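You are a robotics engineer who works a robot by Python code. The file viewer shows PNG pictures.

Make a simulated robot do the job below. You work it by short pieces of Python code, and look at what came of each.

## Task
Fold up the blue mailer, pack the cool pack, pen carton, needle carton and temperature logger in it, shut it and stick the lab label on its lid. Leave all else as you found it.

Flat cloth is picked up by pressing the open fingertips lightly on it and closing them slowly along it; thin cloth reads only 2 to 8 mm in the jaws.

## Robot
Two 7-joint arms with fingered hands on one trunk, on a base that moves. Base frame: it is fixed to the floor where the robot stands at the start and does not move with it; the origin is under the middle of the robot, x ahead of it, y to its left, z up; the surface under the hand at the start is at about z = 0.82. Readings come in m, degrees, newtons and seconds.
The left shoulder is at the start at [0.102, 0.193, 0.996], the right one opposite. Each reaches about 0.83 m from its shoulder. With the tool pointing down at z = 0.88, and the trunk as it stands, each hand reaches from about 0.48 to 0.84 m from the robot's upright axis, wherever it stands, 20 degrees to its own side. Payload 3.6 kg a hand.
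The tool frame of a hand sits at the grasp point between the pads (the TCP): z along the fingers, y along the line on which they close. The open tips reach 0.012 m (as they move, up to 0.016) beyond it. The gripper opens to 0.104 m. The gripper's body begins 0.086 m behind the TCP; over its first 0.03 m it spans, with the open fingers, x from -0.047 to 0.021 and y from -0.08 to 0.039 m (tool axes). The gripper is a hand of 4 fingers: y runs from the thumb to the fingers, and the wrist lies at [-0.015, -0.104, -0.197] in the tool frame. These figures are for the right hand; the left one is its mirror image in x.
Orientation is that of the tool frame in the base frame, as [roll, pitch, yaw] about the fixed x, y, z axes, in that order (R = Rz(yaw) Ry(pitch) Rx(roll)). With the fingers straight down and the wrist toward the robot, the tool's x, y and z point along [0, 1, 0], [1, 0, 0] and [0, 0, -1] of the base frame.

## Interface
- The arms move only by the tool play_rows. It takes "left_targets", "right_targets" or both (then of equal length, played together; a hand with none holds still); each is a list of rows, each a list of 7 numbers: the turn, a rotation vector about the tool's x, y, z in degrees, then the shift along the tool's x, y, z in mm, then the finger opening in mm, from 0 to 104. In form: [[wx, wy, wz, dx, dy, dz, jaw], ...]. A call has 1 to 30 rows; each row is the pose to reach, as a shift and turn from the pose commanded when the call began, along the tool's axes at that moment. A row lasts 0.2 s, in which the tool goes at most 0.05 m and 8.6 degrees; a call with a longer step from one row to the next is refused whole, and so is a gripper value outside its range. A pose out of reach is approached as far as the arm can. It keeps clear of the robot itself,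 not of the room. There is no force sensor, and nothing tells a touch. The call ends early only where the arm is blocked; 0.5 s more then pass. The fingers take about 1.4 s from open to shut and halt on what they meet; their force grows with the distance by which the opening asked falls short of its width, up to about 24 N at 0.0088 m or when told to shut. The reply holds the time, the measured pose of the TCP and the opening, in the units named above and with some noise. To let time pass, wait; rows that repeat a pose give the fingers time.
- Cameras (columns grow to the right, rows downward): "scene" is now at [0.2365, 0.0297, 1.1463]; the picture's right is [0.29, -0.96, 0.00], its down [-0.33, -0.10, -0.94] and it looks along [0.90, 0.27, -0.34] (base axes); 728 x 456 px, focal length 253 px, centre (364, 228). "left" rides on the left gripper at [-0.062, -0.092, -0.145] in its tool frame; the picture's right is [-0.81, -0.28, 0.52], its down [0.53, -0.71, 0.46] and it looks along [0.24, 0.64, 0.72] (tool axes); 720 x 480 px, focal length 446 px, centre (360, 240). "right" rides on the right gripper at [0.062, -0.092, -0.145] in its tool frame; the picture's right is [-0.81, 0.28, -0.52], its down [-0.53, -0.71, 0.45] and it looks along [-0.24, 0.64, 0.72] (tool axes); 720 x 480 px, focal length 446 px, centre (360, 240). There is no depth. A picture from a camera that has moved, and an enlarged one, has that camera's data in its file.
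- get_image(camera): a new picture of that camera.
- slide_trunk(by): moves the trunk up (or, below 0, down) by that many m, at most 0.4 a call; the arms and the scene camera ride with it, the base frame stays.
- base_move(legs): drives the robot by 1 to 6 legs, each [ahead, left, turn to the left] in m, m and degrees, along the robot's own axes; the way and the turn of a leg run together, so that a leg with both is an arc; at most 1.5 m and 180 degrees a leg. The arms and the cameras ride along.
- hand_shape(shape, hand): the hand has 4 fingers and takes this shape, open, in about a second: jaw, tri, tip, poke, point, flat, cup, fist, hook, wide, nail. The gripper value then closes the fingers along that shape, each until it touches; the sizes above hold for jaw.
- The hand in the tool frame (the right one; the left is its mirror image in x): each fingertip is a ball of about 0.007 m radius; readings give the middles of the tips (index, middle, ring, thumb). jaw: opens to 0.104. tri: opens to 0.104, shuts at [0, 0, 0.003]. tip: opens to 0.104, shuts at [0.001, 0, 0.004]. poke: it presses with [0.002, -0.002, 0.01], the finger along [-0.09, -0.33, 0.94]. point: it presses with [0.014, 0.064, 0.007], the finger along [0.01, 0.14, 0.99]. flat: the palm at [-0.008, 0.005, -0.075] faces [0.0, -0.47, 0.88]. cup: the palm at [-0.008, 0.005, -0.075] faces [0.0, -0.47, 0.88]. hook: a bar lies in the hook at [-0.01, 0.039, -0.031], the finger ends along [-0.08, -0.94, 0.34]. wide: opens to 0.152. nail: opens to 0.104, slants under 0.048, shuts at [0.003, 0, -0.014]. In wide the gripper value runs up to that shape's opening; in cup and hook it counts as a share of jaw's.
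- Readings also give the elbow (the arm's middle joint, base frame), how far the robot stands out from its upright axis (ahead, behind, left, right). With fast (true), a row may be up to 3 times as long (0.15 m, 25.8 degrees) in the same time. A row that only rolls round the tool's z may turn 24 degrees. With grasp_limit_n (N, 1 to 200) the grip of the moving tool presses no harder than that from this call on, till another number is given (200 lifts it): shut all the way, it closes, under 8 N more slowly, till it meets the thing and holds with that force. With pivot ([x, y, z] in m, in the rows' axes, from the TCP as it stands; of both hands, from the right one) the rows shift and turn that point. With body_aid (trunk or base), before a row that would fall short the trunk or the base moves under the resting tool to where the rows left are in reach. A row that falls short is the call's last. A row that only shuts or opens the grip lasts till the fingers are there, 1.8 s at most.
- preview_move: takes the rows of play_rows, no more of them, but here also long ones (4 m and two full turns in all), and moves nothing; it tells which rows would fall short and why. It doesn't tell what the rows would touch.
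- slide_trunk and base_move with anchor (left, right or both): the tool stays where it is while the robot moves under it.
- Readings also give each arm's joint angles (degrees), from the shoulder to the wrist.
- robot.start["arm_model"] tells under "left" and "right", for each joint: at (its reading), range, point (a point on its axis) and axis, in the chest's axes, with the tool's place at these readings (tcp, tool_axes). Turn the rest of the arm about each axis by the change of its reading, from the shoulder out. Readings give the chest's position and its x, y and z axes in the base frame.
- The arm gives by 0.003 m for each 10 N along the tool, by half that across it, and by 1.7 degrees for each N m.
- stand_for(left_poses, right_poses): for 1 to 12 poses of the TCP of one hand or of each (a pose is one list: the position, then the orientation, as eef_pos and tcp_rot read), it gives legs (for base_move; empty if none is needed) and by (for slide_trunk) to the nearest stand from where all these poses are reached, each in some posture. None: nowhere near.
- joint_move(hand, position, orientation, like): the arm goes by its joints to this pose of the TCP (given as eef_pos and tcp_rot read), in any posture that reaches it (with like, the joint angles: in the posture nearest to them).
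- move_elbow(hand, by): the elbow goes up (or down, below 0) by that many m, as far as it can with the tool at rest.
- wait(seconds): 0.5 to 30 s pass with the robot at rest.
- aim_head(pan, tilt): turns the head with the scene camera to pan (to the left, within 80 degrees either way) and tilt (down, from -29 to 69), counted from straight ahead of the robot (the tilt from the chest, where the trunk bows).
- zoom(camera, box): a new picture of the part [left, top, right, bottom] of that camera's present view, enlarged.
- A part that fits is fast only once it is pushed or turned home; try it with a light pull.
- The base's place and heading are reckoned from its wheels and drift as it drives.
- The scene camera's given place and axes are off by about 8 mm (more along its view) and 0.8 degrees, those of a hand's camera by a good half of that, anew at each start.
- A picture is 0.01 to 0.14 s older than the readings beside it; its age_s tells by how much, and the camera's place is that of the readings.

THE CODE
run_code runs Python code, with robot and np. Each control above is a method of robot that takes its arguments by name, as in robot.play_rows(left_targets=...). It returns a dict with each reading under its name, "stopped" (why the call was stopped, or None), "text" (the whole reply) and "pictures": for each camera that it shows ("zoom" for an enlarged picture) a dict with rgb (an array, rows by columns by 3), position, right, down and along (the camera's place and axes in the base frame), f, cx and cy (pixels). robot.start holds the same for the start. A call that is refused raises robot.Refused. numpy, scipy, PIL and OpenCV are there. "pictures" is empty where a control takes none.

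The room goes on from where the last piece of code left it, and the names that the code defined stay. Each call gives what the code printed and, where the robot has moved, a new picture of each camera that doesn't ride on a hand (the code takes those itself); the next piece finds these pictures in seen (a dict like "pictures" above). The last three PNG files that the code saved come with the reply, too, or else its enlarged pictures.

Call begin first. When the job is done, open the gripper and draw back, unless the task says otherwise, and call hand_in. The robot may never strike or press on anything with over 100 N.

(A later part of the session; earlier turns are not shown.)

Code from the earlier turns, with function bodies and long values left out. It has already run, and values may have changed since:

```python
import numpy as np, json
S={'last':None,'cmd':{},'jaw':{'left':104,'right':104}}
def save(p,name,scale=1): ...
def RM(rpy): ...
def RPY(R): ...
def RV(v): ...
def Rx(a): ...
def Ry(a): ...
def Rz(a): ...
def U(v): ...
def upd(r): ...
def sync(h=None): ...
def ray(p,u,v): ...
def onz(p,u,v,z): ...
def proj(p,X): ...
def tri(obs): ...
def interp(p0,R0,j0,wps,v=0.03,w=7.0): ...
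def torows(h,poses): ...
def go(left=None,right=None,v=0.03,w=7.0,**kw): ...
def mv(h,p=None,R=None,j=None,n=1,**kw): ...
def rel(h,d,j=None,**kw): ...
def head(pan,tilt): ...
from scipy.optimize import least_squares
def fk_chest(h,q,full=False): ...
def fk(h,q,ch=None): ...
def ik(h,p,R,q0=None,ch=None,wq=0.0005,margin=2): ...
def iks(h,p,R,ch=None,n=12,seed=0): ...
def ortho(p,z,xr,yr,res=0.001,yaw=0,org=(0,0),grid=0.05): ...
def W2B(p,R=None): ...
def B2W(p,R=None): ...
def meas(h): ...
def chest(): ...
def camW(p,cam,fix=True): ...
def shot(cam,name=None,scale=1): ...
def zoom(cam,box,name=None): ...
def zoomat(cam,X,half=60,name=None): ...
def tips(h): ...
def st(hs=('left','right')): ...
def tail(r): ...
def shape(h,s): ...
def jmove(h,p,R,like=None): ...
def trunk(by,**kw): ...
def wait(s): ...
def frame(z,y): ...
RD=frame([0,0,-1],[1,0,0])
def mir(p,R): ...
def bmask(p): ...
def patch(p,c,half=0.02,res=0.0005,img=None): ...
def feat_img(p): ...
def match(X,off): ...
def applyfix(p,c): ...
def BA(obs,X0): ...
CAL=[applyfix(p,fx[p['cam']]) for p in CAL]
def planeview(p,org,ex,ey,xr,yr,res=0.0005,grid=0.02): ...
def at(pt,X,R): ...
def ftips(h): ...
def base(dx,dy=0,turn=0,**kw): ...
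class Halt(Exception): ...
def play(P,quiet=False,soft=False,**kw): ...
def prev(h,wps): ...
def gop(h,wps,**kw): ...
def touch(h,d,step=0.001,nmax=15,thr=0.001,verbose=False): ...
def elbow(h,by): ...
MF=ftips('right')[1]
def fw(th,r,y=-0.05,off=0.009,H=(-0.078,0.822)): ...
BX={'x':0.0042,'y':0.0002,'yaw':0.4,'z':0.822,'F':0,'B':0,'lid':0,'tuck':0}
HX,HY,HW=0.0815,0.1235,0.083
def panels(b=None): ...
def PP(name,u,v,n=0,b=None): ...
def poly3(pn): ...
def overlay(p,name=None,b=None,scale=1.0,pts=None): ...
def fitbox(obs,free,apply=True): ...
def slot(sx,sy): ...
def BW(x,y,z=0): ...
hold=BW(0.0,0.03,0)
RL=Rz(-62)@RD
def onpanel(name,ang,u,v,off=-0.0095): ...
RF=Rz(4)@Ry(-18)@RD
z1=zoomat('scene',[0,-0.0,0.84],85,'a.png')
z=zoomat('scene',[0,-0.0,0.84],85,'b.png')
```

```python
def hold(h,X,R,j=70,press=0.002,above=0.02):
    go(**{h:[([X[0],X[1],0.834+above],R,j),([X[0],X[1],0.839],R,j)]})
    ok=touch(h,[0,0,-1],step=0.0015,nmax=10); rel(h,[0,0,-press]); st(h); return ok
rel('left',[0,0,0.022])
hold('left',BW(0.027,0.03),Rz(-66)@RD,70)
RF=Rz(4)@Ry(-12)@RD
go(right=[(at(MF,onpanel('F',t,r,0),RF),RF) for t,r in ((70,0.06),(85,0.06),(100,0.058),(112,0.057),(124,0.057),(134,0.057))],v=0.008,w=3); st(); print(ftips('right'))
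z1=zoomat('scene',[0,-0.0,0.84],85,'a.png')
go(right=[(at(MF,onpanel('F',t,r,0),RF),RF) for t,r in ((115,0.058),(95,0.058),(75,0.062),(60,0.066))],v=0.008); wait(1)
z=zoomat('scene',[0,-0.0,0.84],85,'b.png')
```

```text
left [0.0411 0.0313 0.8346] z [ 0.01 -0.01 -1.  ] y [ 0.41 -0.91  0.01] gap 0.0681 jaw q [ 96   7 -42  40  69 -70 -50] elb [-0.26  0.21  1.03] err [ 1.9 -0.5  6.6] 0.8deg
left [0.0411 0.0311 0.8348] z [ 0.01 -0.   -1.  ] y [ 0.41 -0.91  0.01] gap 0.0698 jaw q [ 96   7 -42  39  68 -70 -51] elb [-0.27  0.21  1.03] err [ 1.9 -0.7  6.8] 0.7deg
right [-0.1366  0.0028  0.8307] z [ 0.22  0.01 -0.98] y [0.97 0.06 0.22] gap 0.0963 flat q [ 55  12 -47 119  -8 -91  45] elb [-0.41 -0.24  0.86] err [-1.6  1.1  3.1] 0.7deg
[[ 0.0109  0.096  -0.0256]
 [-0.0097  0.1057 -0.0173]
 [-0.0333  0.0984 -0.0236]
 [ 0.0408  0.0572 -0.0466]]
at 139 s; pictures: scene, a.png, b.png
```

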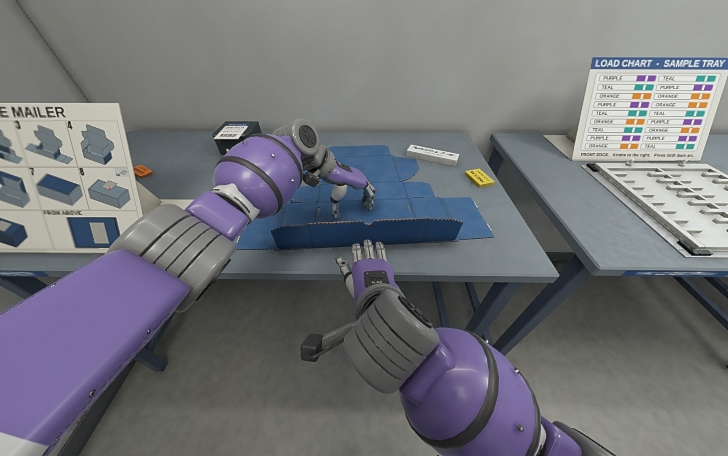

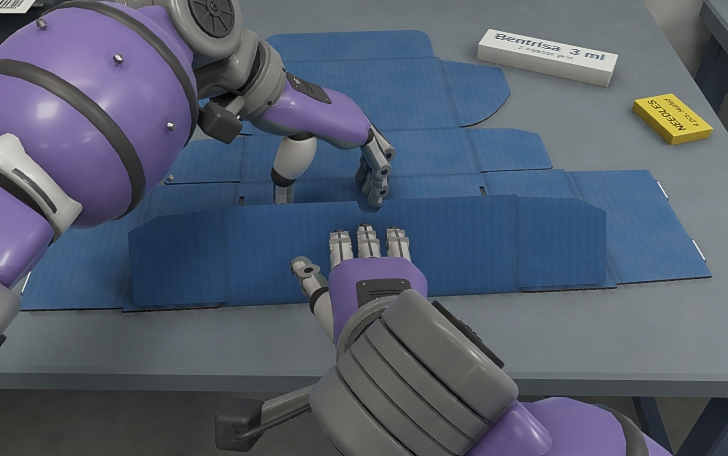

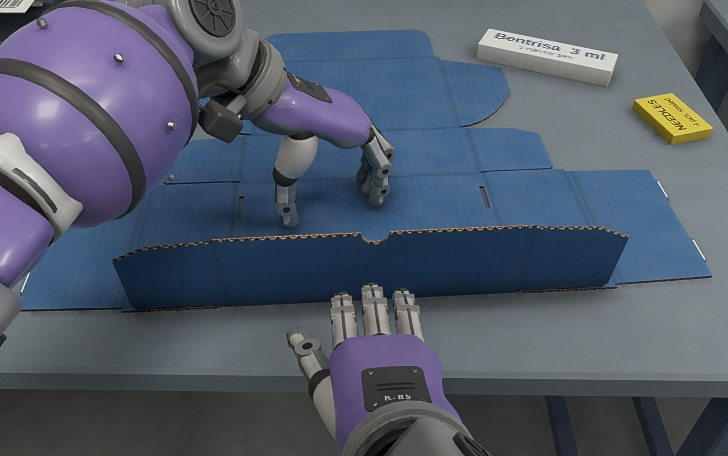

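```python
fitbox([(z,slot(1,1),(241,208)),(z,slot(1,-1),(484,197)),(z,('F',HW,0.1215),(533,226)),(z,('F',HW,-0.1215),(210,239)),(z,('IR',0.0805,-0.076),(710,276)),(z,('IR',0.0805,0.076),(650,170))],['x','y','yaw','F'])
fitbox([(z1,('F',HW,0.1215),(516,195)),(z1,('F',HW,-0.1215),(224,206))],['F'],False)
overlay(z,'a.png',scale=1.5)
```

```text
{'x': 0.0179, 'y': -0.0005, 'yaw': 3.8, 'F': 83.6} res [1.5 0.6 0.4 1.4 1.3 2.5]
{'F': 122.9} res [1.3 3.2]
at 139 s; pictures: a.png
```

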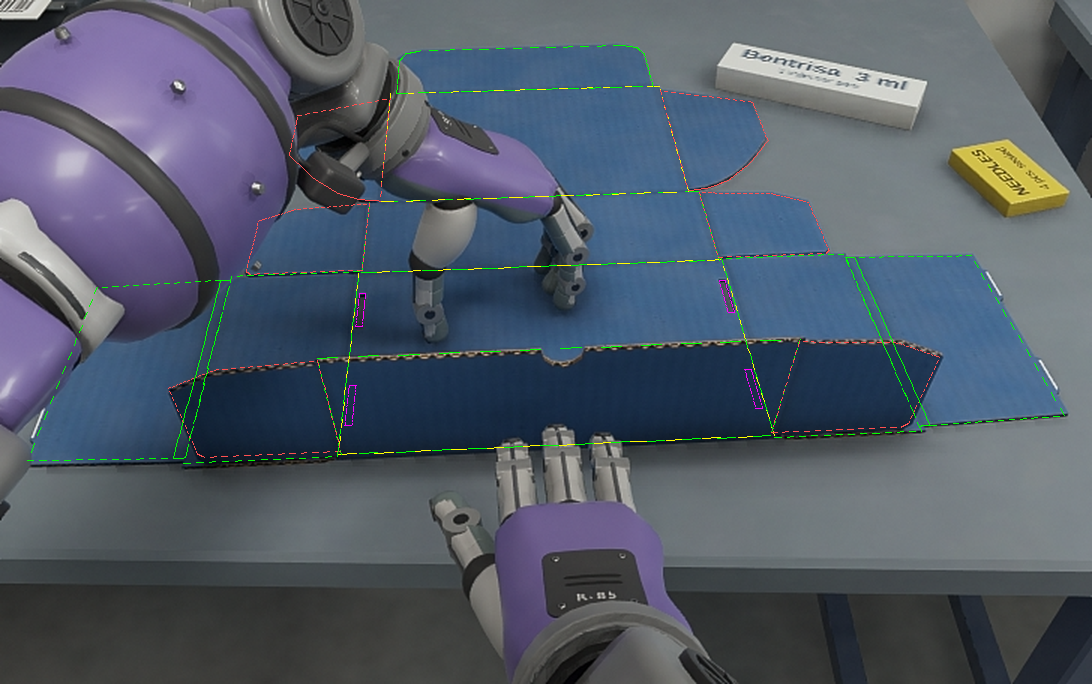

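```python
go(right=[(at(MF,onpanel('F',t,r,0),RF),RF) for t,r in ((80,0.06),(100,0.058),(112,0.057),(124,0.057),(137.5,0.057))],v=0.008,w=3); st()
z1=zoomat('scene',[0,-0.0,0.84],85)
go(right=[(at(MF,onpanel('F',t,r,0),RF),RF) for t,r in ((115,0.058),(95,0.058),(75,0.062),(60,0.066))],v=0.008); wait(1)
z=zoomat('scene',[0,-0.0,0.84],85); b=dict(BX); b['F']=90; overlay(z,'a.png',b,scale=1.5)
```

```text
left [0.0391 0.0305 0.8352] z [ 0.01 -0.01 -1.  ] y [ 0.41 -0.91  0.01] gap 0.0679 jaw q [ 96   7 -42  39  69 -69 -51] elb [-0.27  0.21  1.03] err [-0.1 -1.2  7.2] 0.9deg
right [-0.1297  0.002   0.8278] z [ 0.22  0.02 -0.98] y [0.97 0.07 0.22] gap 0.0963 flat q [ 55  12 -47 117  -8 -89  44] elb [-0.41 -0.24  0.86] err [-1.4  1.2  2.3] 0.5deg
at 146 s; pictures: scene, a.png
```

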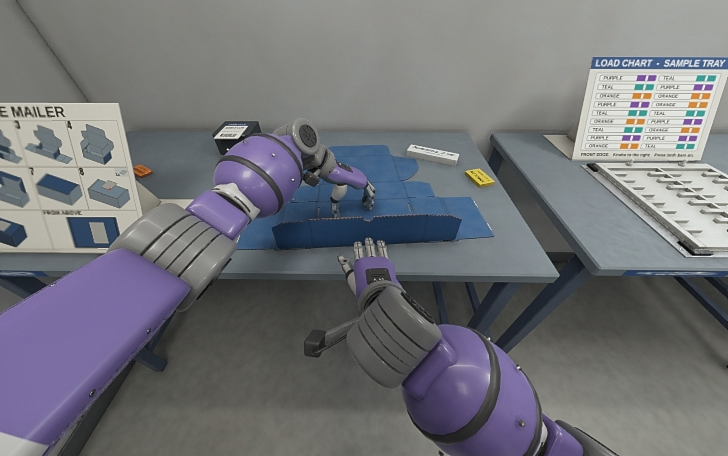

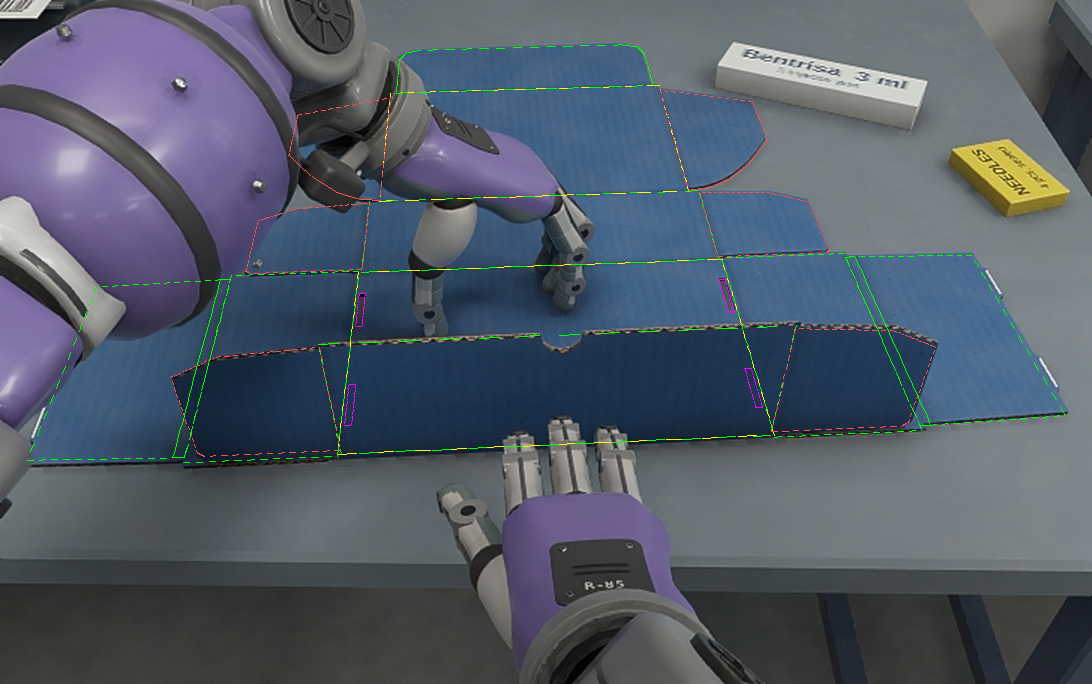

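```python
BX['F']=90
print('feet',onz(CAL[2],449,395,0),onz(CAL[2],487,391,0),onz(CAL[2],154,391,0))
rel('left',[0,0,0.03])
gop('left',[([0.02,0.06,0.96],None,70),([-0.03,0.2,1.0],Rz(-30)@Ry(-15)@RD,70)])
gop('right',[(at(MF,[-0.12,-0.03,0.93],RF),RF),(at(MF,[-0.05,-0.2,0.98],Rz(20)@Ry(-12)@RD),Rz(20)@Ry(-12)@RD),([-0.04,-0.24,1.0],Rz(30)@Ry(-15)@RD)]); st()
print(S['last']['stands out'])
z=zoomat('scene',[0.2,-0.2,0.82],50,'a.png')
ortho(shot('scene'),0.82,(-0.2,0.55),(-0.6,0.8),res=0.001,grid=0.05).save('b.png')
```

```text
feet [-0.0951 -0.3578  0.    ] [-0.0787 -0.5234  0.    ] [-0.0939  0.8985  0.    ]
left [-0.0291  0.199   0.9989] z [ 0.22 -0.13 -0.97] y [ 0.83 -0.48  0.26] gap 0.0711 jaw q [ 80  45 -26 103  62 -73   4] elb [-0.37  0.41  1.01] err [ 0.9 -1.  -1.1] 0.3deg
right [-0.0381 -0.24    1.0004] z [ 0.22  0.13 -0.97] y [0.84 0.48 0.26] gap 0.0963 flat q [ 74  40 -10 102  60 -83  -6] elb [-0.37 -0.39  0.97] err [1.9 0.  0.4] 0.2deg
[0.703, 0.268, 0.481, 0.461]
at 152 s; pictures: scene, a.png, b.png
```

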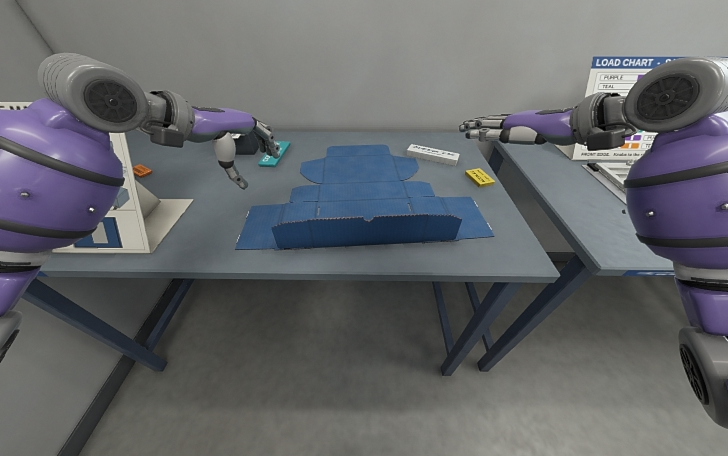

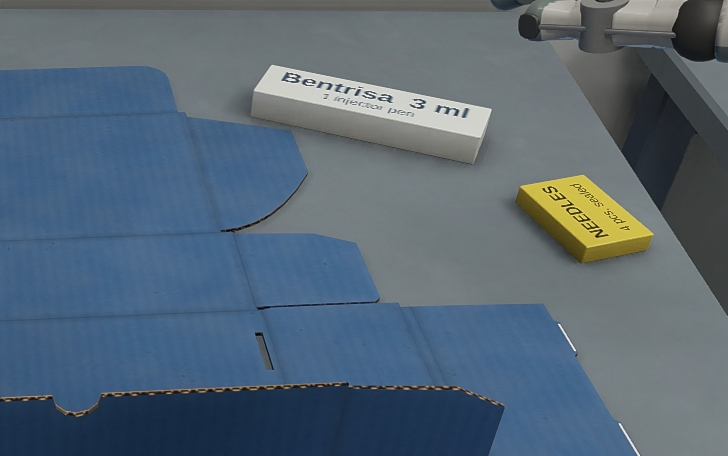

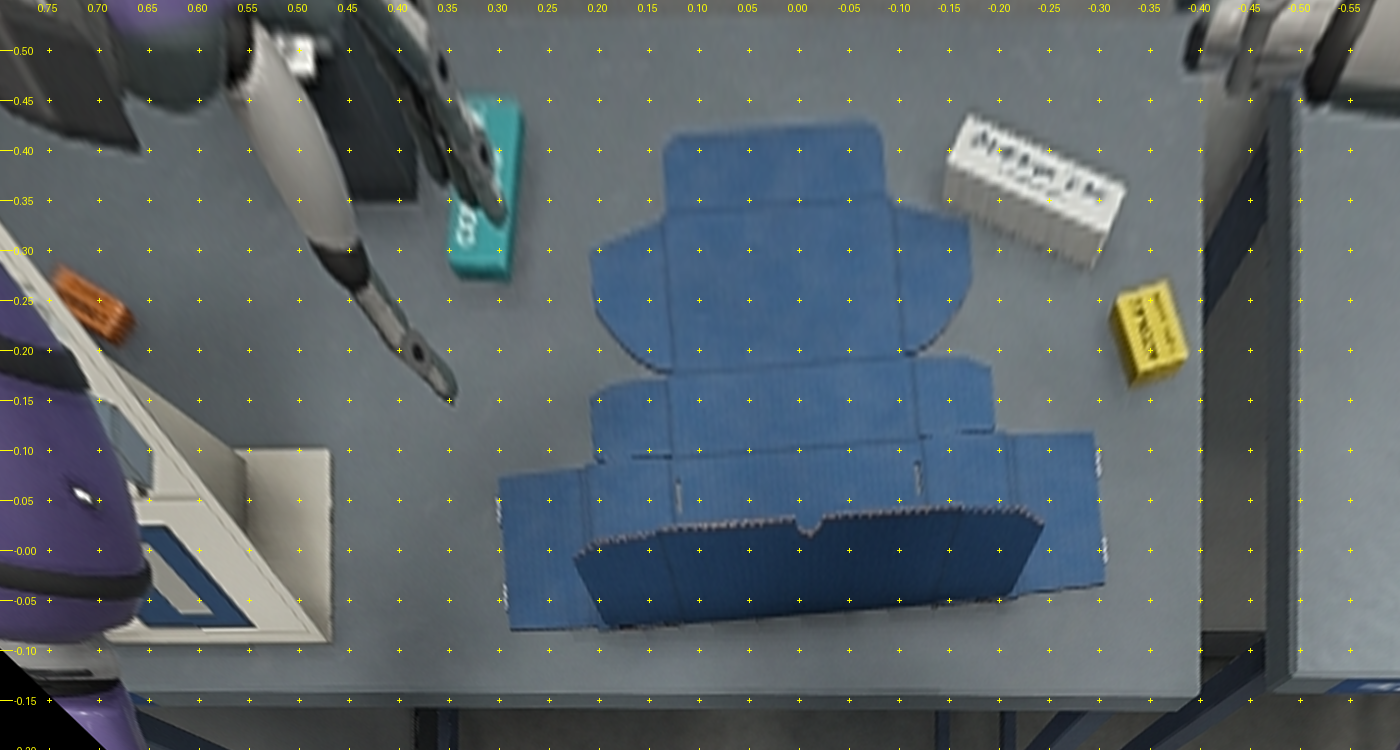

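```python
lib8=r'''
from matplotlib.path import Path as MPath
''' if False else ''
lib8+=r'''
TIPS={'flat':[[0.0115,0.0965,-0.0253],[-0.0112,0.1064,-0.0203],[-0.033,0.0975,-0.0238],[0.0408,0.0572,-0.0466]],
'point':[[0.0143,0.0641,-0.0013],[-0.0103,-0.0081,-0.0546],[-0.0246,-0.01,-0.0598],[0.0195,0.0337,-0.0281]],
'poke':[[0.0008,0.0109,0.0069],[-0.009,-0.0036,-0.0452],[-0.0244,-0.0064,-0.0492],[0.0372,0.0397,-0.0311]]}
def jawtips(j):
    a=j/2000+0.007
    return np.array([[0.0058,a,0.004],[-0.0113,a,0.0045],[-0.0275,a+0.001,0.0],[0,-a,0.0025]])
def handspheres(h,sh,j=104):
    """tool-frame spheres (x,y,z,r), labels"""
    T=jawtips(j) if sh=='jaw' else np.array(TIPS[sh]); out=[]; lab=[]
    def cap(a,b,r0,r1,l,n=None):
        a,b=np.array(a,float),np.array(b,float); n=n or max(2,int(np.linalg.norm(b-a)/0.008)+1)
        for t in np.linspace(0,1,n): out.append(list(a+(b-a)*t)+[r0+(r1-r0)*t]); lab.append(l)
    K=np.array([[0.011,0.024,-0.082],[-0.011,0.030,-0.081],[-0.033,0.024,-0.082]])
    for i,l in enumerate(('index','middle','ring')):
        d=T[i]-K[i]; L=np.linalg.norm(d); nrm=U([0,d[2],-d[1]])
        if L>0.07:
            bul=np.sqrt(max(0.098**2-L*L,0))/2*0.7; m=K[i]+d*0.5+nrm*bul
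            cap(K[i],m,0.011,0.010,l); cap(m,T[i]-U(T[i]-m)*0.016,0.010,0.009,l); cap(T[i]-U(T[i]-m)*0.008,T[i],0.0075,0.007,l+'tip')
        else:
            m=np.array([K[i][0],0.022,-0.038]); m2=np.array([T[i][0],-0.002,-0.034])
            cap(K[i],m,0.011,0.01,l); cap(m,m2,0.01,0.009,l); cap(m2,T[i],0.009,0.007,l)
    tb=np.array([0.008,-0.033,-0.088])
    if sh=='jaw': m=np.array([0.006,-0.024-0.022*j/104,-0.046]); ip=T[3]+(m-T[3])*0.4
    elif sh=='flat': m=np.array([0.03,0.002,-0.068]); ip=np.array([0.036,0.033,-0.056])
    elif sh=='point': m=np.array([0.022,-0.02,-0.045]); ip=np.array([0.021,0.008,-0.024])
    else: m=np.array([0.03,0.0,-0.075]); ip=np.array([0.037,0.03,-0.055])
    cap(tb,m,0.015,0.014,'thumb'); cap(m,ip,0.012,0.011,'thumb'); cap(ip,T[3]-U(T[3]-ip)*0.01,0.011,0.009,'thumb'); cap(T[3],T[3],0.0075,0.0075,'thumbtip',1)
    for x in (0.005,-0.012,-0.03):
        cap([x,0.02,-0.09],[x,-0.035,-0.115],0.017,0.02,'palm',5)
    cap([-0.015,-0.055,-0.135],[-0.015,-0.104,-0.197],0.038,0.042,'wrist',5)
    cap([0.062,-0.096,-0.15],[0.062,-0.096,-0.15],0.024,0.024,'cam',1)
    A=np.array(out)
    if h=='left': A[:,0]*=-1
    return A,lab
def polydist(pn,X):
    o,R,pl=pn; L=(X-o)@R; P=np.array(pl); A=P; B=np.roll(P,-1,0); E=B-A
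    D=L[:,None,:2]-A[None]; t=np.clip((D*E).sum(-1)/(E*E).sum(-1),0,1)
    d2=np.linalg.norm(D-t[...,None]*E,axis=-1).min(1)
    cr=E[None,:,0]*D[...,1]-E[None,:,1]*D[...,0]; ins=(cr>=0).all(1)|(cr<=0).all(1)
    return np.sqrt(np.where(ins,0,d2)**2+(L[:,2]+0.0005)**2)
def worldspheres(h,p,R,sh,j=104,q=None):
    A,lab=handspheres(h,sh,j); X=p+A[:,:3]@R.T; r=A[:,3]
    if q is not None:
        pts=fk(h,q)[2]; ts=np.linspace(0.15,1,7)
        X=np.vstack([X,pts[5]+(pts[3]-pts[5])*ts[:,None]]); r=np.r_[r,[0.05,0.058,0.058,0.045,0.045,0.05,0.055]]; lab=lab+['forearm']*7
    return X,r,lab
def clear(h,p,R,sh,j=104,b=None,q=None,lim=0.006,skip=()):
    X,r,lab=worldspheres(h,p,R,sh,j,q); res={}
    for k,pn in panels(b).items():
        if k in skip: continue
        d=polydist(pn,X)-r-0.0015
        for i in np.where(d<lim)[0]: res[k+':'+lab[i]]=min(res.get(k+':'+lab[i],1),d[i])
    d=X[:,2]-r-0.82+np.maximum(0,-0.145-X[:,0]-r)*3
    for i in np.where(d<lim)[0]: res['table:'+lab[i]]=min(res.get('table:'+lab[i],1),d[i])
    return {k:int(round(v*1000)) for k,v in sorted(res.items(),key=lambda kv:kv[1])}
def chest_at(bx,by=0,yaw=0,dz=0):
    """chest for base at W(bx,by), trunk height offset dz from z=1.145"""
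    zs=[0.86,1.0094,1.145,1.294]; xs=[0.10,0.087,0.057,0.004]; ps=[46,38.2,30.6,20]
    z=1.145+dz; return np.array([bx,by,0])+Rz(yaw)@[np.interp(z,zs,xs),0,z],Rz(yaw)@Ry(np.interp(z,zs,ps))
def wb(**kw):
    b=dict(BX); b.update(kw); return b
'''
open('lib8.py','w').write(lib8); exec(lib8)
MF=np.array(TIPS['flat'][1])
def flatR(f,back):
    """flat hand: finger axis f, back-of-hand normal"""
    f=U(f); back=U(np.asarray(back)-f*(np.asarray(back)@f))
    ft=np.array([0,0.77,0.64]); ft/=np.linalg.norm(ft); bt=np.array([0,ft[2],-ft[1]])
    return np.array([f,back,np.cross(f,back)]).T@np.array([ft,bt,np.cross(ft,bt)])
for bx in (-0.5,):
  ch=chest_at(bx); q=np.array([80,30,-40,90,80,-80,-40.])
  for th,roll,dl in ((8,0,-22),(20,10,-8),(35,30,5),(50,50,12),(70,70,14),(90,90,14),(110,105,16),(130,115,20)):
    b=wb(x=-0.05,y=0,yaw=0,B=th)
    n=-panels(b)['B'][1][:,2]
    f=np.cos(np.radians(dl))*np.array([0,1,0])-np.sin(np.radians(dl))*n
    R=flatR(f,Ry(-roll)@[0,0,1]); X=PP('B',0.115,-0.09,-0.0095,b); p=at(MF,X,R)
    q,ep,er=ik('right',p,R,q,ch); print(th,X.round(3),q.round(),round(ep,1),fk('right',q,ch)[2][3].round(2),clear('right',p,R,'flat',b=b))
```

```text
8 [ 0.147 -0.09   0.829] [  96.   17.  -36.   11.   95.  -86. -107.] 6.2 [-0.14 -0.27  1.03] {'lid:middle': -10, 'lid:indextip': -9, 'DR:middle': -9, 'DR:ring': -8, 'lid:ring': -8, 'lid:index': -6, 'DR:index': -5, 'lid:middletip': -3, 'eBR:thumb': -3, 'lid:ringtip': -2, 'DR:indextip': -1, 'eBR:thumbtip': -1, 'B:index': 0, 'B:indextip': 0, 'DR:ringtip': 1, 'table:middletip': 2, 'table:ringtip': 2, 'table:indextip': 3, 'eBR:index': 5}
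20 [ 0.143 -0.09   0.852] [  92.   18.  -26.   11.  100.  -87. -121.] 13.6 [-0.15 -0.28  1.01] {'DR:ring': -12, 'DR:middle': -11, 'DR:index': -10, 'lid:index': -9, 'lid:middle': -6, 'lid:indextip': -6, 'eBR:thumbtip': -6, 'eBR:thumb': -5, 'table:thumb': -4, 'DR:indextip': -2, 'table:cam': -2, 'lid:middletip': -1, 'lid:ring': -1, 'B:index': -1, 'B:indextip': 1, 'DR:palm': 1, 'eBR:index': 2, 'lid:ringtip': 3, 'DR:ringtip': 5}
35 [ 0.131 -0.09   0.88 ] [  90.   17.  -19.   11.  105.  -89. -142.] 24.2 [-0.15 -0.27  1.01] {'table:cam': -43, 'table:thumb': -8, 'DR:index': -6, 'table:wrist': -3, 'lid:index': -2, 'DR:ring': -2, 'lid:middle': -1, 'DR:middle': -1, 'lid:middletip': 0, 'lid:indextip': 0, 'DR:indextip': 2, 'B:index': 2, 'lid:ring': 3, 'eBR:index': 3, 'B:indextip': 4, 'table:palm': 5, 'lid:ringtip': 5}
50 [ 0.113 -0.09   0.904] [  91.   16.   -8.   11.  100.  -94. -160.] 26.4 [-0.15 -0.27  1.01] {'table:cam': -47, 'lid:middletip': 0, 'lid:middle': 1, 'DR:index': 2, 'DR:middle': 2, 'lid:index': 3, 'DR:ring': 3, 'lid:ring': 4, 'lid:indextip': 5, 'table:thumb': 5, 'lid:ringtip': 5, 'DR:indextip': 6, 'B:index': 6}
70 [ 0.08  -0.09   0.927] [  89.   15.    5.   20.   90. -101. -170.] 14.8 [-0.15 -0.27  1.  ] {'table:cam': -16, 'lid:middletip': 0, 'lid:middle': 2, 'DR:middle': 3, 'DR:index': 4, 'lid:index': 4, 'DR:ring': 5, 'lid:ring': 5, 'lid:indextip': 5, 'lid:ringtip': 6}
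90 [ 0.041 -0.09   0.937] [  77.   12.   13.   50.   90. -106. -170.] 10.5 [-0.19 -0.27  0.95] {'lid:middletip': 0, 'lid:middle': 2, 'DR:middle': 3, 'DR:index': 4, 'lid:index': 4, 'DR:ring': 5, 'lid:ring': 5, 'lid:indextip': 5, 'lid:ringtip': 6}
110 [ 0.001 -0.09   0.933] [  69.   10.   17.   70.   90. -110. -170.] 14.6 [-0.21 -0.25  0.91] {'lid:middletip': 0, 'lid:middle': 2, 'DR:index': 3, 'lid:index': 3, 'lid:indextip': 4, 'DR:middle': 4, 'DR:indextip': 5, 'B:index': 6}
130 [-0.035 -0.09   0.916] [  63.    9.   17.   85.   90. -113. -170.] 18.1 [-0.24 -0.25  0.89] {'lid:middletip': 1, 'lid:indextip': 1, 'DR:index': 1, 'lid:index': 1, 'DR:indextip': 2, 'lid:middle': 3, 'B:indextip': 5, 'B:index': 5, 'DR:middle': 6}
at 152 s; pictures: none, as the robot has not moved
```

```python
def boxR(yaw=0,pitch=0,b=None): return Rz((b or BX)['yaw']+yaw)@Ry(pitch)@RD
R=boxR(0,-10); X=PP('F',0.058,0.055,-0.001); print(X)
print(clear('left',X,R,'jaw',40))
gop('left',[(X+[0,0.03,0.09],R,40),(X+[0,0,0.05],R,40),(X,R,40)],v=0.02); st('left')
mv('left',j=0,grasp_limit_n=10); st('left'); print(ftips('left'))
z=zoomat('scene',[0,-0.0,0.84],85,'a.png')
```

```text
[-0.0607 -0.0609  0.88  ]
{}
left [-0.06   -0.0584  0.879 ] z [ 0.18  0.01 -0.98] y [0.98 0.06 0.18] gap 0.0395 jaw q [ 88   8 -67  96  12 -95  69] elb [-0.29  0.21  0.98] err [ 0.7  2.5 -1. ] 0.2deg
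left [-0.0599 -0.0583  0.8793] z [ 0.17  0.01 -0.98] y [0.98 0.07 0.18] gap 0.0002 jaw q [ 88   8 -67  96  12 -95  69] elb [-0.29  0.21  0.98] err [ 0.8  2.6 -0.7] 0.1deg
[[-0.006   0.0022  0.0037]
 [ 0.0109  0.0063  0.003 ]
 [ 0.027   0.0034  0.0012]
 [-0.0003 -0.0117  0.0035]]
at 158 s; pictures: scene, a.png
```

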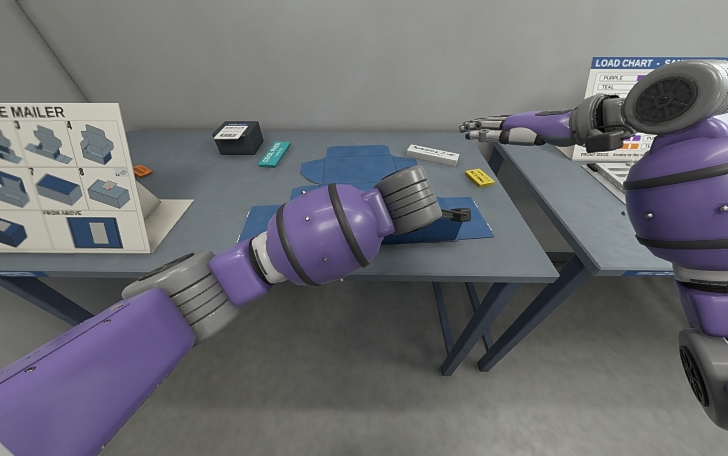

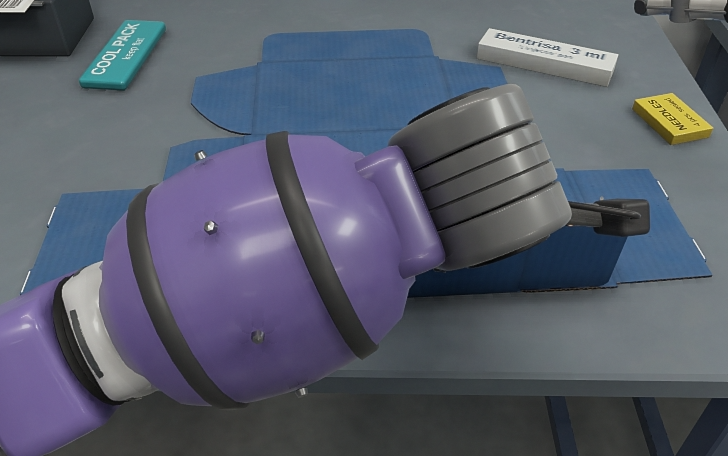

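```python
def carry(h,poses,v=0.012,w=2.5,dz=0):
    p0,R0_=S['cmd'][h]; Q0=Rz(BX['yaw']); o0=np.array([BX['x'],BX['y'],0]); pl=Q0.T@(p0-o0); Rl=Q0.T@R0_
    W=[]
    for x,y,yaw in poses: W.append((np.array([x,y,dz])+Rz(yaw)@pl,Rz(yaw)@Rl))
    gop(h,W,v=v,w=w); BX.update(x=poses[-1][0],y=poses[-1][1],yaw=poses[-1][2])
carry('left',[(-0.035,0.055,3),(-0.045,0.06,-7),(-0.05,0.06,-17)],dz=0.002); st('left')
z=zoomat('scene',[0.05,-0.0,0.84],100); overlay(z,'a.png',scale=1.5)
p=shot('right'); overlay(p,'b.png')
```

```text
left [-0.1446  0.0322  0.8806] z [ 0.17 -0.05 -0.98] y [ 0.94 -0.29  0.18] gap 0.0002 jaw q [ 81  36 -63 128  24 -84  58] elb [-0.35  0.35  0.98] err [ 0.3  0.7 -1.4] 0.2deg
at 162 s; pictures: scene, a.png, b.png
```

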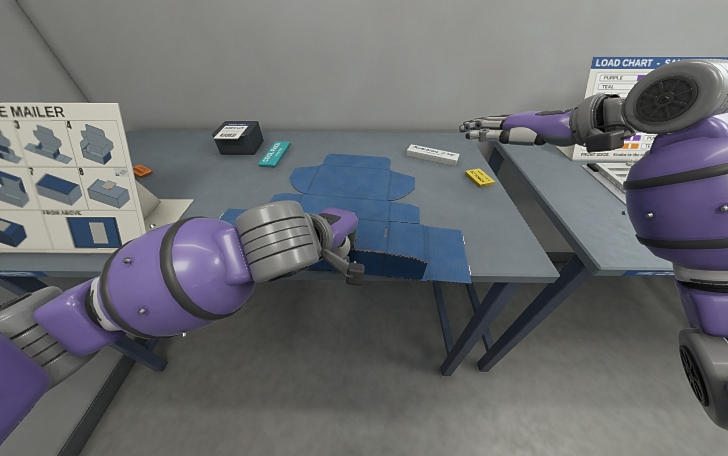

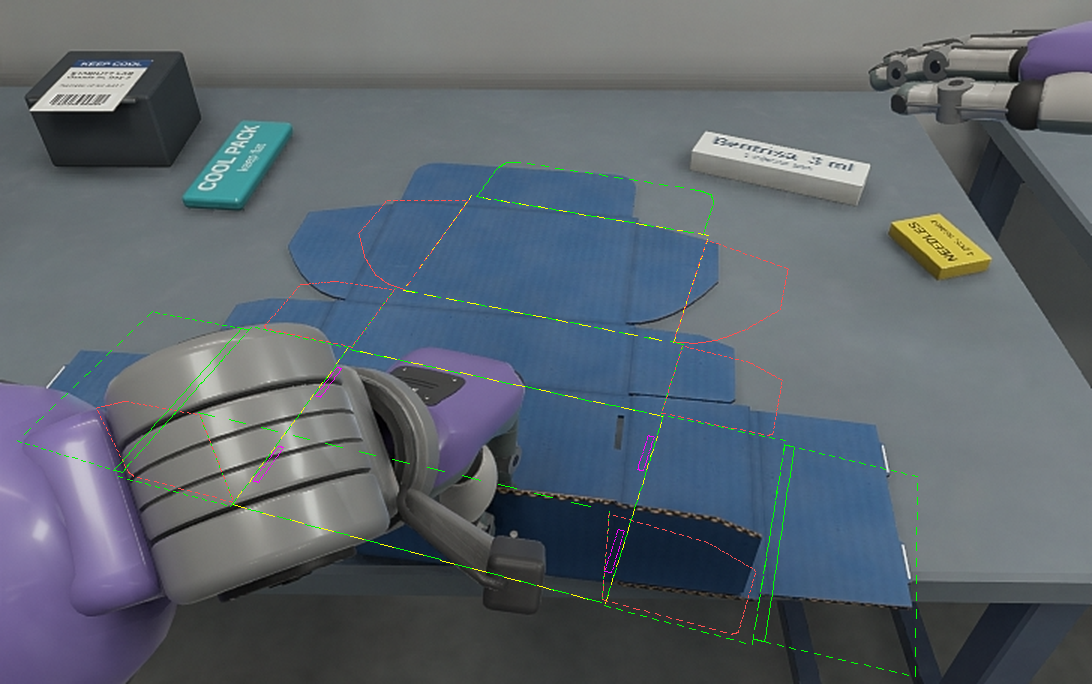

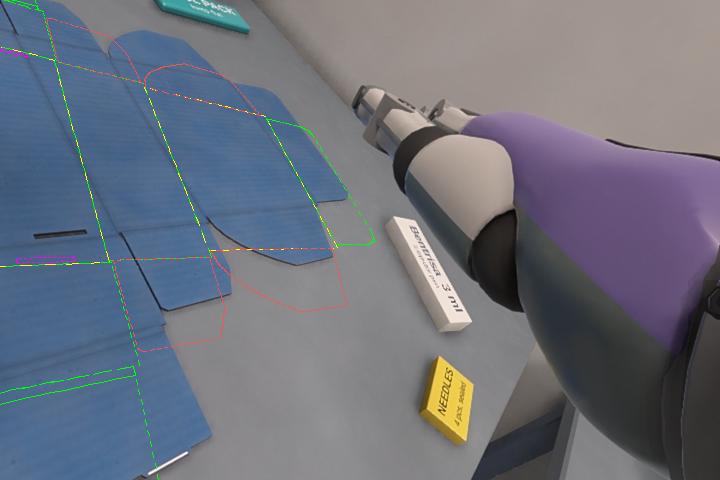

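```python
k=1/1.5
fitbox([(z,slot(1,-1),(620*k,432*k)),(z,('IR',0.0805,0.076),(876*k,425*k)),(z,('DL',0.074,-0.127),(308*k,212*k)),(z,('lid',0,-0.114),(630*k,322*k)),(p,slot(1,-1),(60,234)),(p,('IR',0.0805,0.076),(212,437))],['x','y','yaw'])
p_,R_=S['cmd']['left']
gop('left',[(p_+[0.0,0.015,0],Rz(-10)@R_)],v=0.005,w=2); st('left')
z=zoomat('scene',[0.05,-0.0,0.84],100,'a.png'); p=shot('right','b.png')
```

```text
{'x': -0.0535, 'y': 0.0738, 'yaw': -7.7} res [2.  1.6 2.9 3.9 2.7 2.5]
left [-0.1442  0.0473  0.8821] z [ 0.16 -0.08 -0.98] y [ 0.88 -0.45  0.18] gap 0.0002 jaw q [ 81  42 -62 127  33 -73  48] elb [-0.36  0.38  0.99] err [0.8 0.8 0.1] 0.2deg
at 163 s; pictures: scene, a.png, b.png
```

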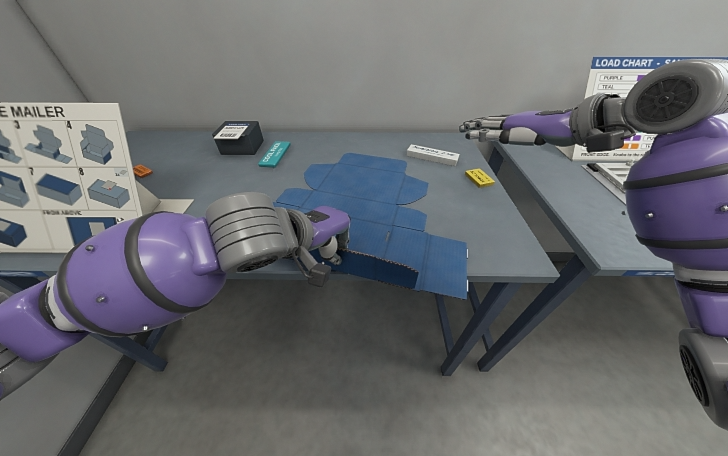

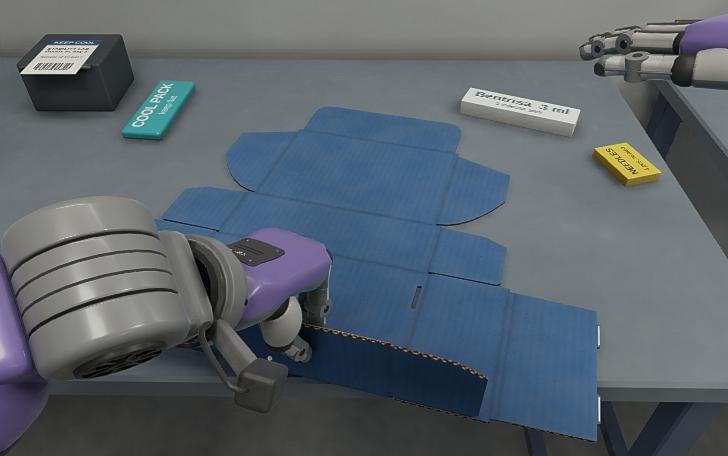

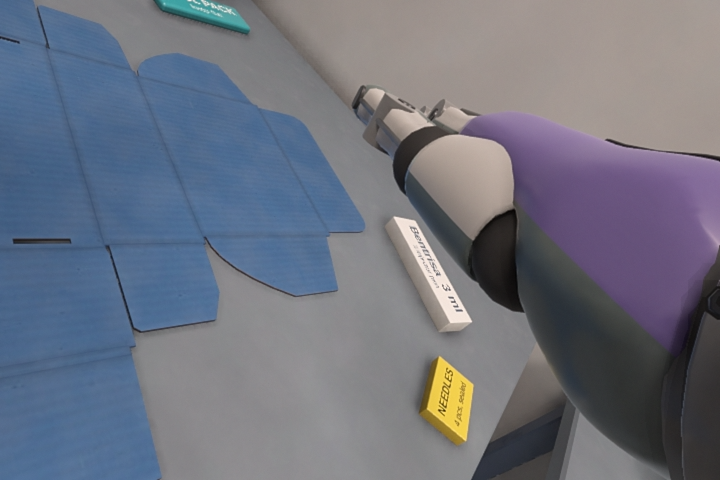

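```python
lib9=r'''
from scipy.ndimage import map_coordinates, gaussian_filter
def edge_samples(b,step=0.005):
    out=[]
    for k,(o,R,pl) in panels(b).items():
        P=np.array(pl)
        if k[0]=='T': continue
        for a,c in zip(P,np.roll(P,-1,0)):
            if k!='base' and abs(a[0])<1e-9 and abs(c[0])<1e-9: continue   # own hinge
            L=np.linalg.norm(c-a); n=max(1,int(L/step))
            for t in (np.arange(n)+0.5)/n: out.append((k,a+(c-a)*t,(c-a)/L))
    for sx in (-1,1):
        for sy in (-1,1):
            for t in np.linspace(-0.014,0.014,6):
                for e in (-0.002,0.002): out.append(('base',np.array([sx*0.043+t,sy*0.1195+e]),np.array([1.,0])))
    return out
def pos_of(E,P):
    X=np.zeros((len(E),3)); T=X.copy()
    for k in P:
        idx=[i for i,e in enumerate(E) if e[0]==k]
        if idx:
            o,R,_=P[k]; X[idx]=o+np.array([E[i][1] for i in idx])@R[:,:2].T; T[idx]=np.array([E[i][2] for i in idx])@R[:,:2].T
    return X,T
def visible(p,E,X,P):
    c=p['position']; vis=np.ones(len(X),bool); D=X-c; L=np.linalg.norm(D,axis=1); names=np.array([e[0] for e in E])
    for k,(o,R,pl) in P.items():
        den=D@R[:,2]; t=((o-c)@R[:,2])/np.where(abs(den)<1e-9,1e-9,den); H=(c+D*t[:,None]-o)@R
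        A=np.array(pl); Ed=np.roll(A,-1,0)-A; Dd=H[:,None,:2]-A[None]; cr=Ed[None,:,0]*Dd[...,1]-Ed[None,:,1]*Dd[...,0]
        ins=(cr>=0).all(1)|(cr<=0).all(1)
        vis&=~(ins&(t>0)&((1-t)*L>0.008)&(names!=k))
    uv=proj(p,X); H_,W_=p['rgb'].shape[:2]
    return vis&(D@p['along']>0.03)&(uv[:,0]>4)&(uv[:,0]<W_-4)&(uv[:,1]>4)&(uv[:,1]<H_-4)
def autofit(pics,free,ws=(0.012,0.008,0.005,0.003,0.002),apply=True,b0=None):
    if isinstance(pics,dict): pics=[pics]
    b=dict(b0 or BX); E=edge_samples(b); sc={k:(0.001 if k in ('x','y','z') else 1.0) for k in free}
    ims=[]
    for p in pics:
        a=np.asarray(p['rgb']).astype(np.float32); a=np.stack([gaussian_filter(np.log(a[...,i]+12),0.7) for i in range(3)],-1)
        blue=((a[...,2]-a[...,0])>0.38)&((a[...,1]-a[...,0])>0.15)&((a[...,2]-a[...,1])>0.12); ims.append((a,blue.astype(np.float32)))
    for w in ws:
        P=panels(b); X,T=pos_of(E,P); M=[]
        for p,(a,blue) in zip(pics,ims):
            v=np.where(visible(p,E,X,P))[0]
            if not len(v): continue
            uv=proj(p,X[v]); t2=proj(p,X[v]+T[v]*0.001)-uv; t2/=np.linalg.norm(t2,axis=1)[:,None]+1e-9; nn=np.stack([-t2[:,1],t2[:,0]],1)
            ppm=p['f']/((X[v]-p['position'])@p['along']); wp=np.maximum(w*ppm,2.5); s=np.linspace(-1,1,41)
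            Q=uv[:,None]+nn[:,None]*(wp[:,None]*s)[...,None]
            def smp(im,Q): return map_coordinates(im,[Q[...,1]-0.5,Q[...,0]-0.5],order=1,mode='nearest')
            g=0
            for i in range(3):
                g=g+sum(smp(a[...,i],Q+nn[:,None]*0.8+t2[:,None]*e)-smp(a[...,i],Q-nn[:,None]*0.8+t2[:,None]*e) for e in (-2,0,2))**2
            g=np.sqrt(g)/3*np.maximum(smp(blue,Q+nn[:,None]*3),smp(blue,Q-nn[:,None]*3))
            sc_=np.minimum(g,0.35)*np.exp(-s**2*0.7); j=sc_.argmax(1); gm=g[np.arange(len(v)),j]; ok=(gm>0.035)&(j>0)&(j<40)
            M.append((p,v[ok],Q[np.arange(len(v)),j][ok],nn[ok],ppm[ok],np.sqrt(np.minimum(gm[ok],0.2)/0.2)))
        def mk(x):
            c=dict(b); c.update({k:b[k]+x[i]*sc[k] for i,k in enumerate(free)}); return c
        def f(x):
            X,_=pos_of(E,panels(mk(x)))
            return np.concatenate([((proj(p,X[v])-Q)*nn).sum(1)/ppm*1000*wt for p,v,Q,nn,ppm,wt in M]+[x*0.03])
        s=least_squares(f,np.zeros(len(free)),loss='cauchy',f_scale=max(w*250,0.8),diff_step=None,max_nfev=15); b=mk(s.x)
    sd=1/np.sqrt((s.jac**2).sum(0)+1e-9)
    print('fit',{k:(round(float(b[k]),4 if sc[k]<1 else 1)) for k in free},'sd',sd.round(1),'n',len(s.fun),'med %.2f'%np.median(abs(s.fun)))
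    if apply: BX.update(b)
    return b
POSE=['x','y','yaw']
'''
open('lib9.py','w').write(lib9); exec(lib9)
fitbox([(z,slot(1,-1),(416,297)),(z,('IR',0.0805,0.076),(597,312)),(z,('DL',0.074,-0.127),(243,133))],POSE)
autofit([z,p],POSE); overlay(z,'a.png',scale=1.5)
```

```text
{'x': -0.0473, 'y': 0.0737, 'yaw': -15.8} res [1.5 1.6 0.9]
fit {'x': -0.0472, 'y': 0.0744, 'yaw': -15.9} sd [0.1 0.1 0. ] n 1268 med 0.42
at 163 s; pictures: a.png
```

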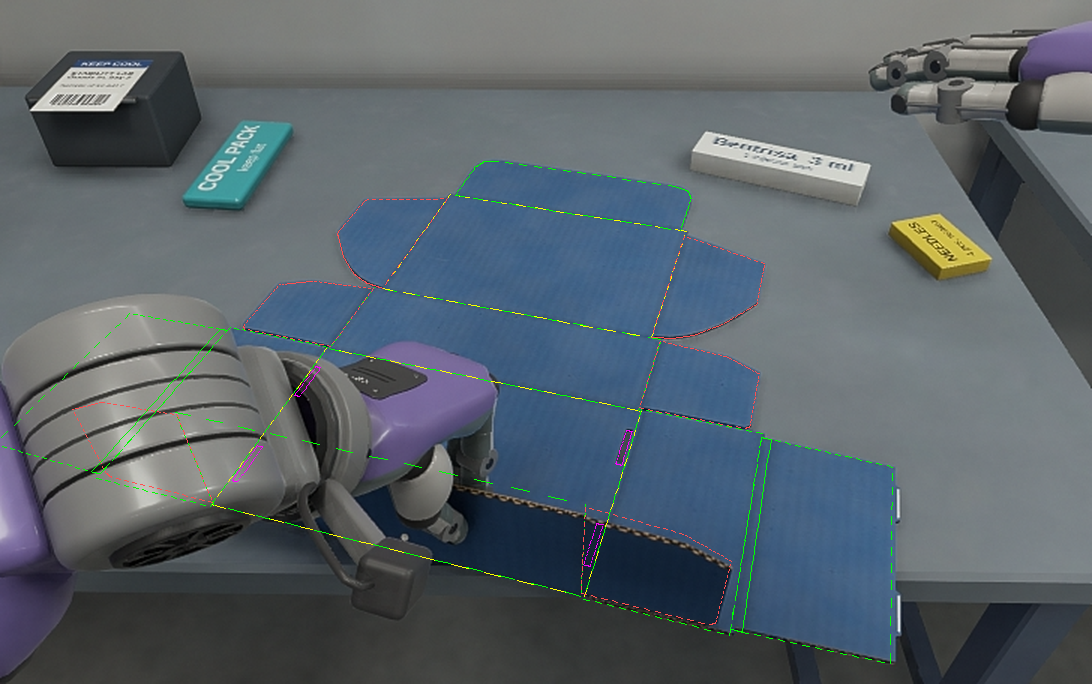

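```python
TH=np.array(TIPS['flat'][3])
def flatpose(psi,elev,roll,b=None):
    Q=Rz((b or BX)['yaw']+psi)@Ry(-elev)@Rx(roll)
    return flatR(Q[:,0],Q[:,2])
def backpose(th,r,y,psi,elev,roll,b=None):
    b=dict(b or BX); b['B']=th; R=flatpose(psi,elev,roll,b); n=-panels(b)['B'][1][:,2]
    p=at(TH,PP('B',r,y,-0.0095,b),R); X,rr,lab=worldspheres('right',p,R,'flat')
    P=panels(b)
    for i in range(60):
        X,rr,lab=worldspheres('right',p,R,'flat')
        ok=True
        for k in ('B','lid'):
            o,Rk,pl=P[k]; L=(X-o)@Rk; m=(abs(L[:,1])<0.118)
            if (L[m,2]+rr[m]).max()>-0.0019: ok=False
        if ok: break
        p=p+n*0.001
    return p,R,b,i
PATHB=((20,0.09,-0.09,90,0,0),(35,0.09,-0.09,92,2,0),(50,0.085,-0.09,95,2,0),(65,0.08,-0.095,98,0,0),(80,0.074,-0.095,100,-4,0),(95,0.072,-0.095,100,-10,0),(110,0.07,-0.095,100,-18,0),(125,0.07,-0.095,100,-26,0),(138,0.07,-0.095,100,-32,0))
for ch in (chest_at(-0.52,0.02,8,-0.07),):
  q=np.array([80,30,-40,90,80,-80,-40.])
  for a in PATHB:
    p,R,b,i=backpose(*a); q,ep,er=ik('right',p,R,q,ch); print(a[0],i,q.round(),round(ep,1),fk('right',q,ch)[2][3].round(2),fk('right',q,ch)[2][5].round(2),clear('right',p,R,'flat',b=b,lim=0.003))
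  pl,Rl=S['cmd']['left']
  for p,R in ((pl,Rl),(pl+[0,0,0.08],Rl),(BW(0.02,0.0,0.012),boxR(-45)),(BW(-0.025,0.215,0.012),boxR(-70))):
    q,ep,er=ik('left',p,R,[80,40,-50,120,40,-70,40],ch); print(q.round(),round(ep,1),fk('left',q,ch)[2][3].round(2),fk('left',q,ch)[2][5].round(2))
```

```text
20 11 [ 70.  28. -10.  58. 104. -75. -83.] 0.0 [-0.2  -0.28  0.86] [ 0.09 -0.29  0.85] {'table:cam': -29, 'table:wrist': -28, 'table:thumb': -27, 'table:palm': -13, 'lid:index': 1}
35 1 [ 70.  29.  -9.  63. 106. -76. -79.] 0.0 [-0.2  -0.28  0.86] [ 0.08 -0.28  0.87] {'table:cam': -4, 'table:wrist': -2, 'lid:index': 0, 'table:thumb': 1, 'lid:thumbtip': 1}
50 0 [ 69.  30.  -9.  68. 107. -77. -76.] 0.0 [-0.21 -0.29  0.86] [ 0.08 -0.28  0.89] {'lid:thumbtip': 0, 'B:thumbtip': 0, 'lid:thumb': 3, 'B:thumb': 3}
65 0 [ 68.  32. -10.  73. 107. -79. -73.] 0.0 [-0.21 -0.3   0.86] [ 0.07 -0.28  0.9 ] {'B:thumbtip': 0, 'lid:thumbtip': 0, 'B:thumb': 3}
80 0 [ 67.  35. -11.  80. 105. -80. -68.] 0.0 [-0.22 -0.31  0.86] [ 0.06 -0.27  0.92] {'B:thumbtip': 0, 'B:thumb': 2}
95 0 [ 65.  38. -13.  88. 102. -79. -61.] 0.0 [-0.23 -0.32  0.86] [ 0.04 -0.26  0.95] {'B:thumbtip': 0, 'B:thumb': 2}
110 0 [ 65.  41. -15.  95.  97. -80. -54.] 0.0 [-0.23 -0.34  0.87] [ 0.03 -0.25  0.97] {'B:thumbtip': 0, 'B:thumb': 2}
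125 0 [ 67.  44. -18. 101.  92. -82. -47.] 0.0 [-0.23 -0.35  0.88] [ 0.01 -0.23  0.99] {'B:thumbtip': 0, 'B:thumb': 2}
138 0 [ 68.  45. -21. 105.  88. -84. -42.] 0.0 [-0.23 -0.35  0.89] [-0.   -0.21  1.  ] {'B:thumbtip': 0, 'B:thumb': 3}
[125.  31. -89. 142.  49. -81.  79.] 15.6 [-0.2   0.4   1.07] [-0.23  0.11  1.07]
[118.  27. -63. 142.  61. -98.  70.] 7.9 [-0.19  0.38  1.04] [-0.25  0.12  1.15]
[ 91.  28. -54. 109.  68. -78.  -2.] 0.0 [-0.23  0.38  0.92] [-0.07  0.17  1.03]
[ 94.  46. -47.  84. 100. -90. -62.] 0.0 [-0.28  0.46  0.96] [-0.    0.39  1.03]
at 163 s; pictures: none, as the robot has not moved
```

```python
base(0.07,0.01,8,anchor='left'); trunk(-0.03,anchor='left'); st()
R=flatpose(90,-16,0); X=BW(0.205,-0.235,0.03)
print(prev('right',[(at(MF,X+[0,0,0.1],R),R),(at(MF,X,R),R)]))
gop('right',[(at(MF,X+[0,0,0.1],R),R)]); st('right')
head(-10,45)
```

```text
base at [-0.5684  0.0168] 7.999999999999998  None
trunk [-0.338, 0.199] [-0.5046  0.0252  1.1173] 
left [-0.1422  0.0468  0.8821] z [ 0.16 -0.08 -0.98] y [ 0.88 -0.45  0.18] gap 0.0002 jaw q [ 86  31 -65 137  31 -86  51] elb [-0.3   0.39  0.95] err [0. 0. 0.] 0.0deg
right [ 0.0597 -0.1395  0.9716] z [ 0.21  0.16 -0.97] y [0.76 0.59 0.26] gap 0.0963 flat q [ 75  44 -14 104  63 -79  -3] elb [-0.26 -0.35  0.96] err [0. 0. 0.] 0.0deg
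[10 rows] every row is in reach
right [ 0.0491 -0.2917  0.8884] z [ 0.11  0.39 -0.92] y [0.26 0.88 0.4 ] gap 0.0963 flat q [ 80  47  -6  50  98 -97 -79] elb [-0.25 -0.36  0.98] err [-1.3 -1.2 -2.2] 0.4deg
head [-9.9, 44.9]
at 170 s; pictures: scene
```

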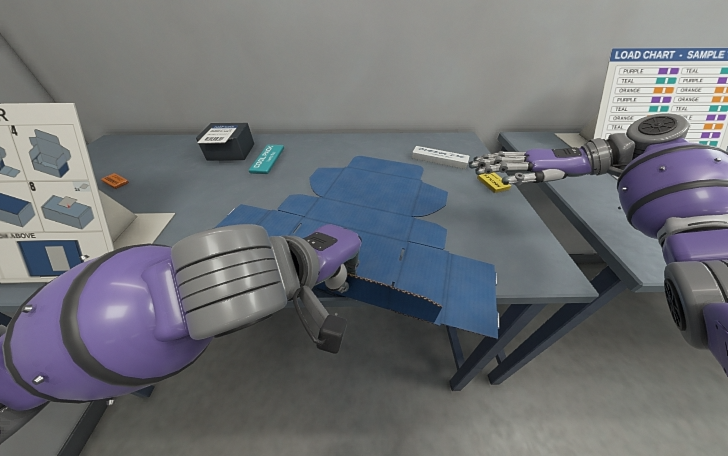

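```python
z=zoomat('scene',BW(0.1,0),110); autofit([z],POSE)
PL0=S['cmd']['left']; Q=Rz(BX['yaw'])
Rl=Q@Rx(-10)@Ry(8)@Q.T@PL0[1]
gop('left',[(PL0[0]+Q@[0.012,0.008,0.07],Rl)],v=0.008); st('left')
R=flatpose(90,-16,0); X=BW(0.205,-0.235,0.03)
gop('right',[(at(MF,X,R),R)],v=0.015); st('right')
z=zoomat('scene',BW(0.1,-0.08),90,'a.png'); p=shot('right','b.png')
```

```text
fit {'x': -0.0435, 'y': 0.0681, 'yaw': -19.9} sd [0.1 0.1 0. ] n 785 med 0.64
left [-0.1295  0.0501  0.9507] z [-0.03 -0.2  -0.98] y [ 0.89 -0.44  0.06] gap 0.0002 jaw q [ 93  30 -52 129  56 -88  50] elb [-0.28  0.38  0.98] err [-1.3 -0.2 -1.4] 0.3deg
right [ 0.0264 -0.3025  0.789 ] z [ 0.13  0.38 -0.91] y [0.31 0.86 0.4 ] gap 0.0963 flat q [ 66  46  -1  50  98 -90 -88] elb [-0.28 -0.36  0.94] err [-2.   0.3 -1.6] 0.4deg
at 174 s; pictures: scene, a.png, b.png
```

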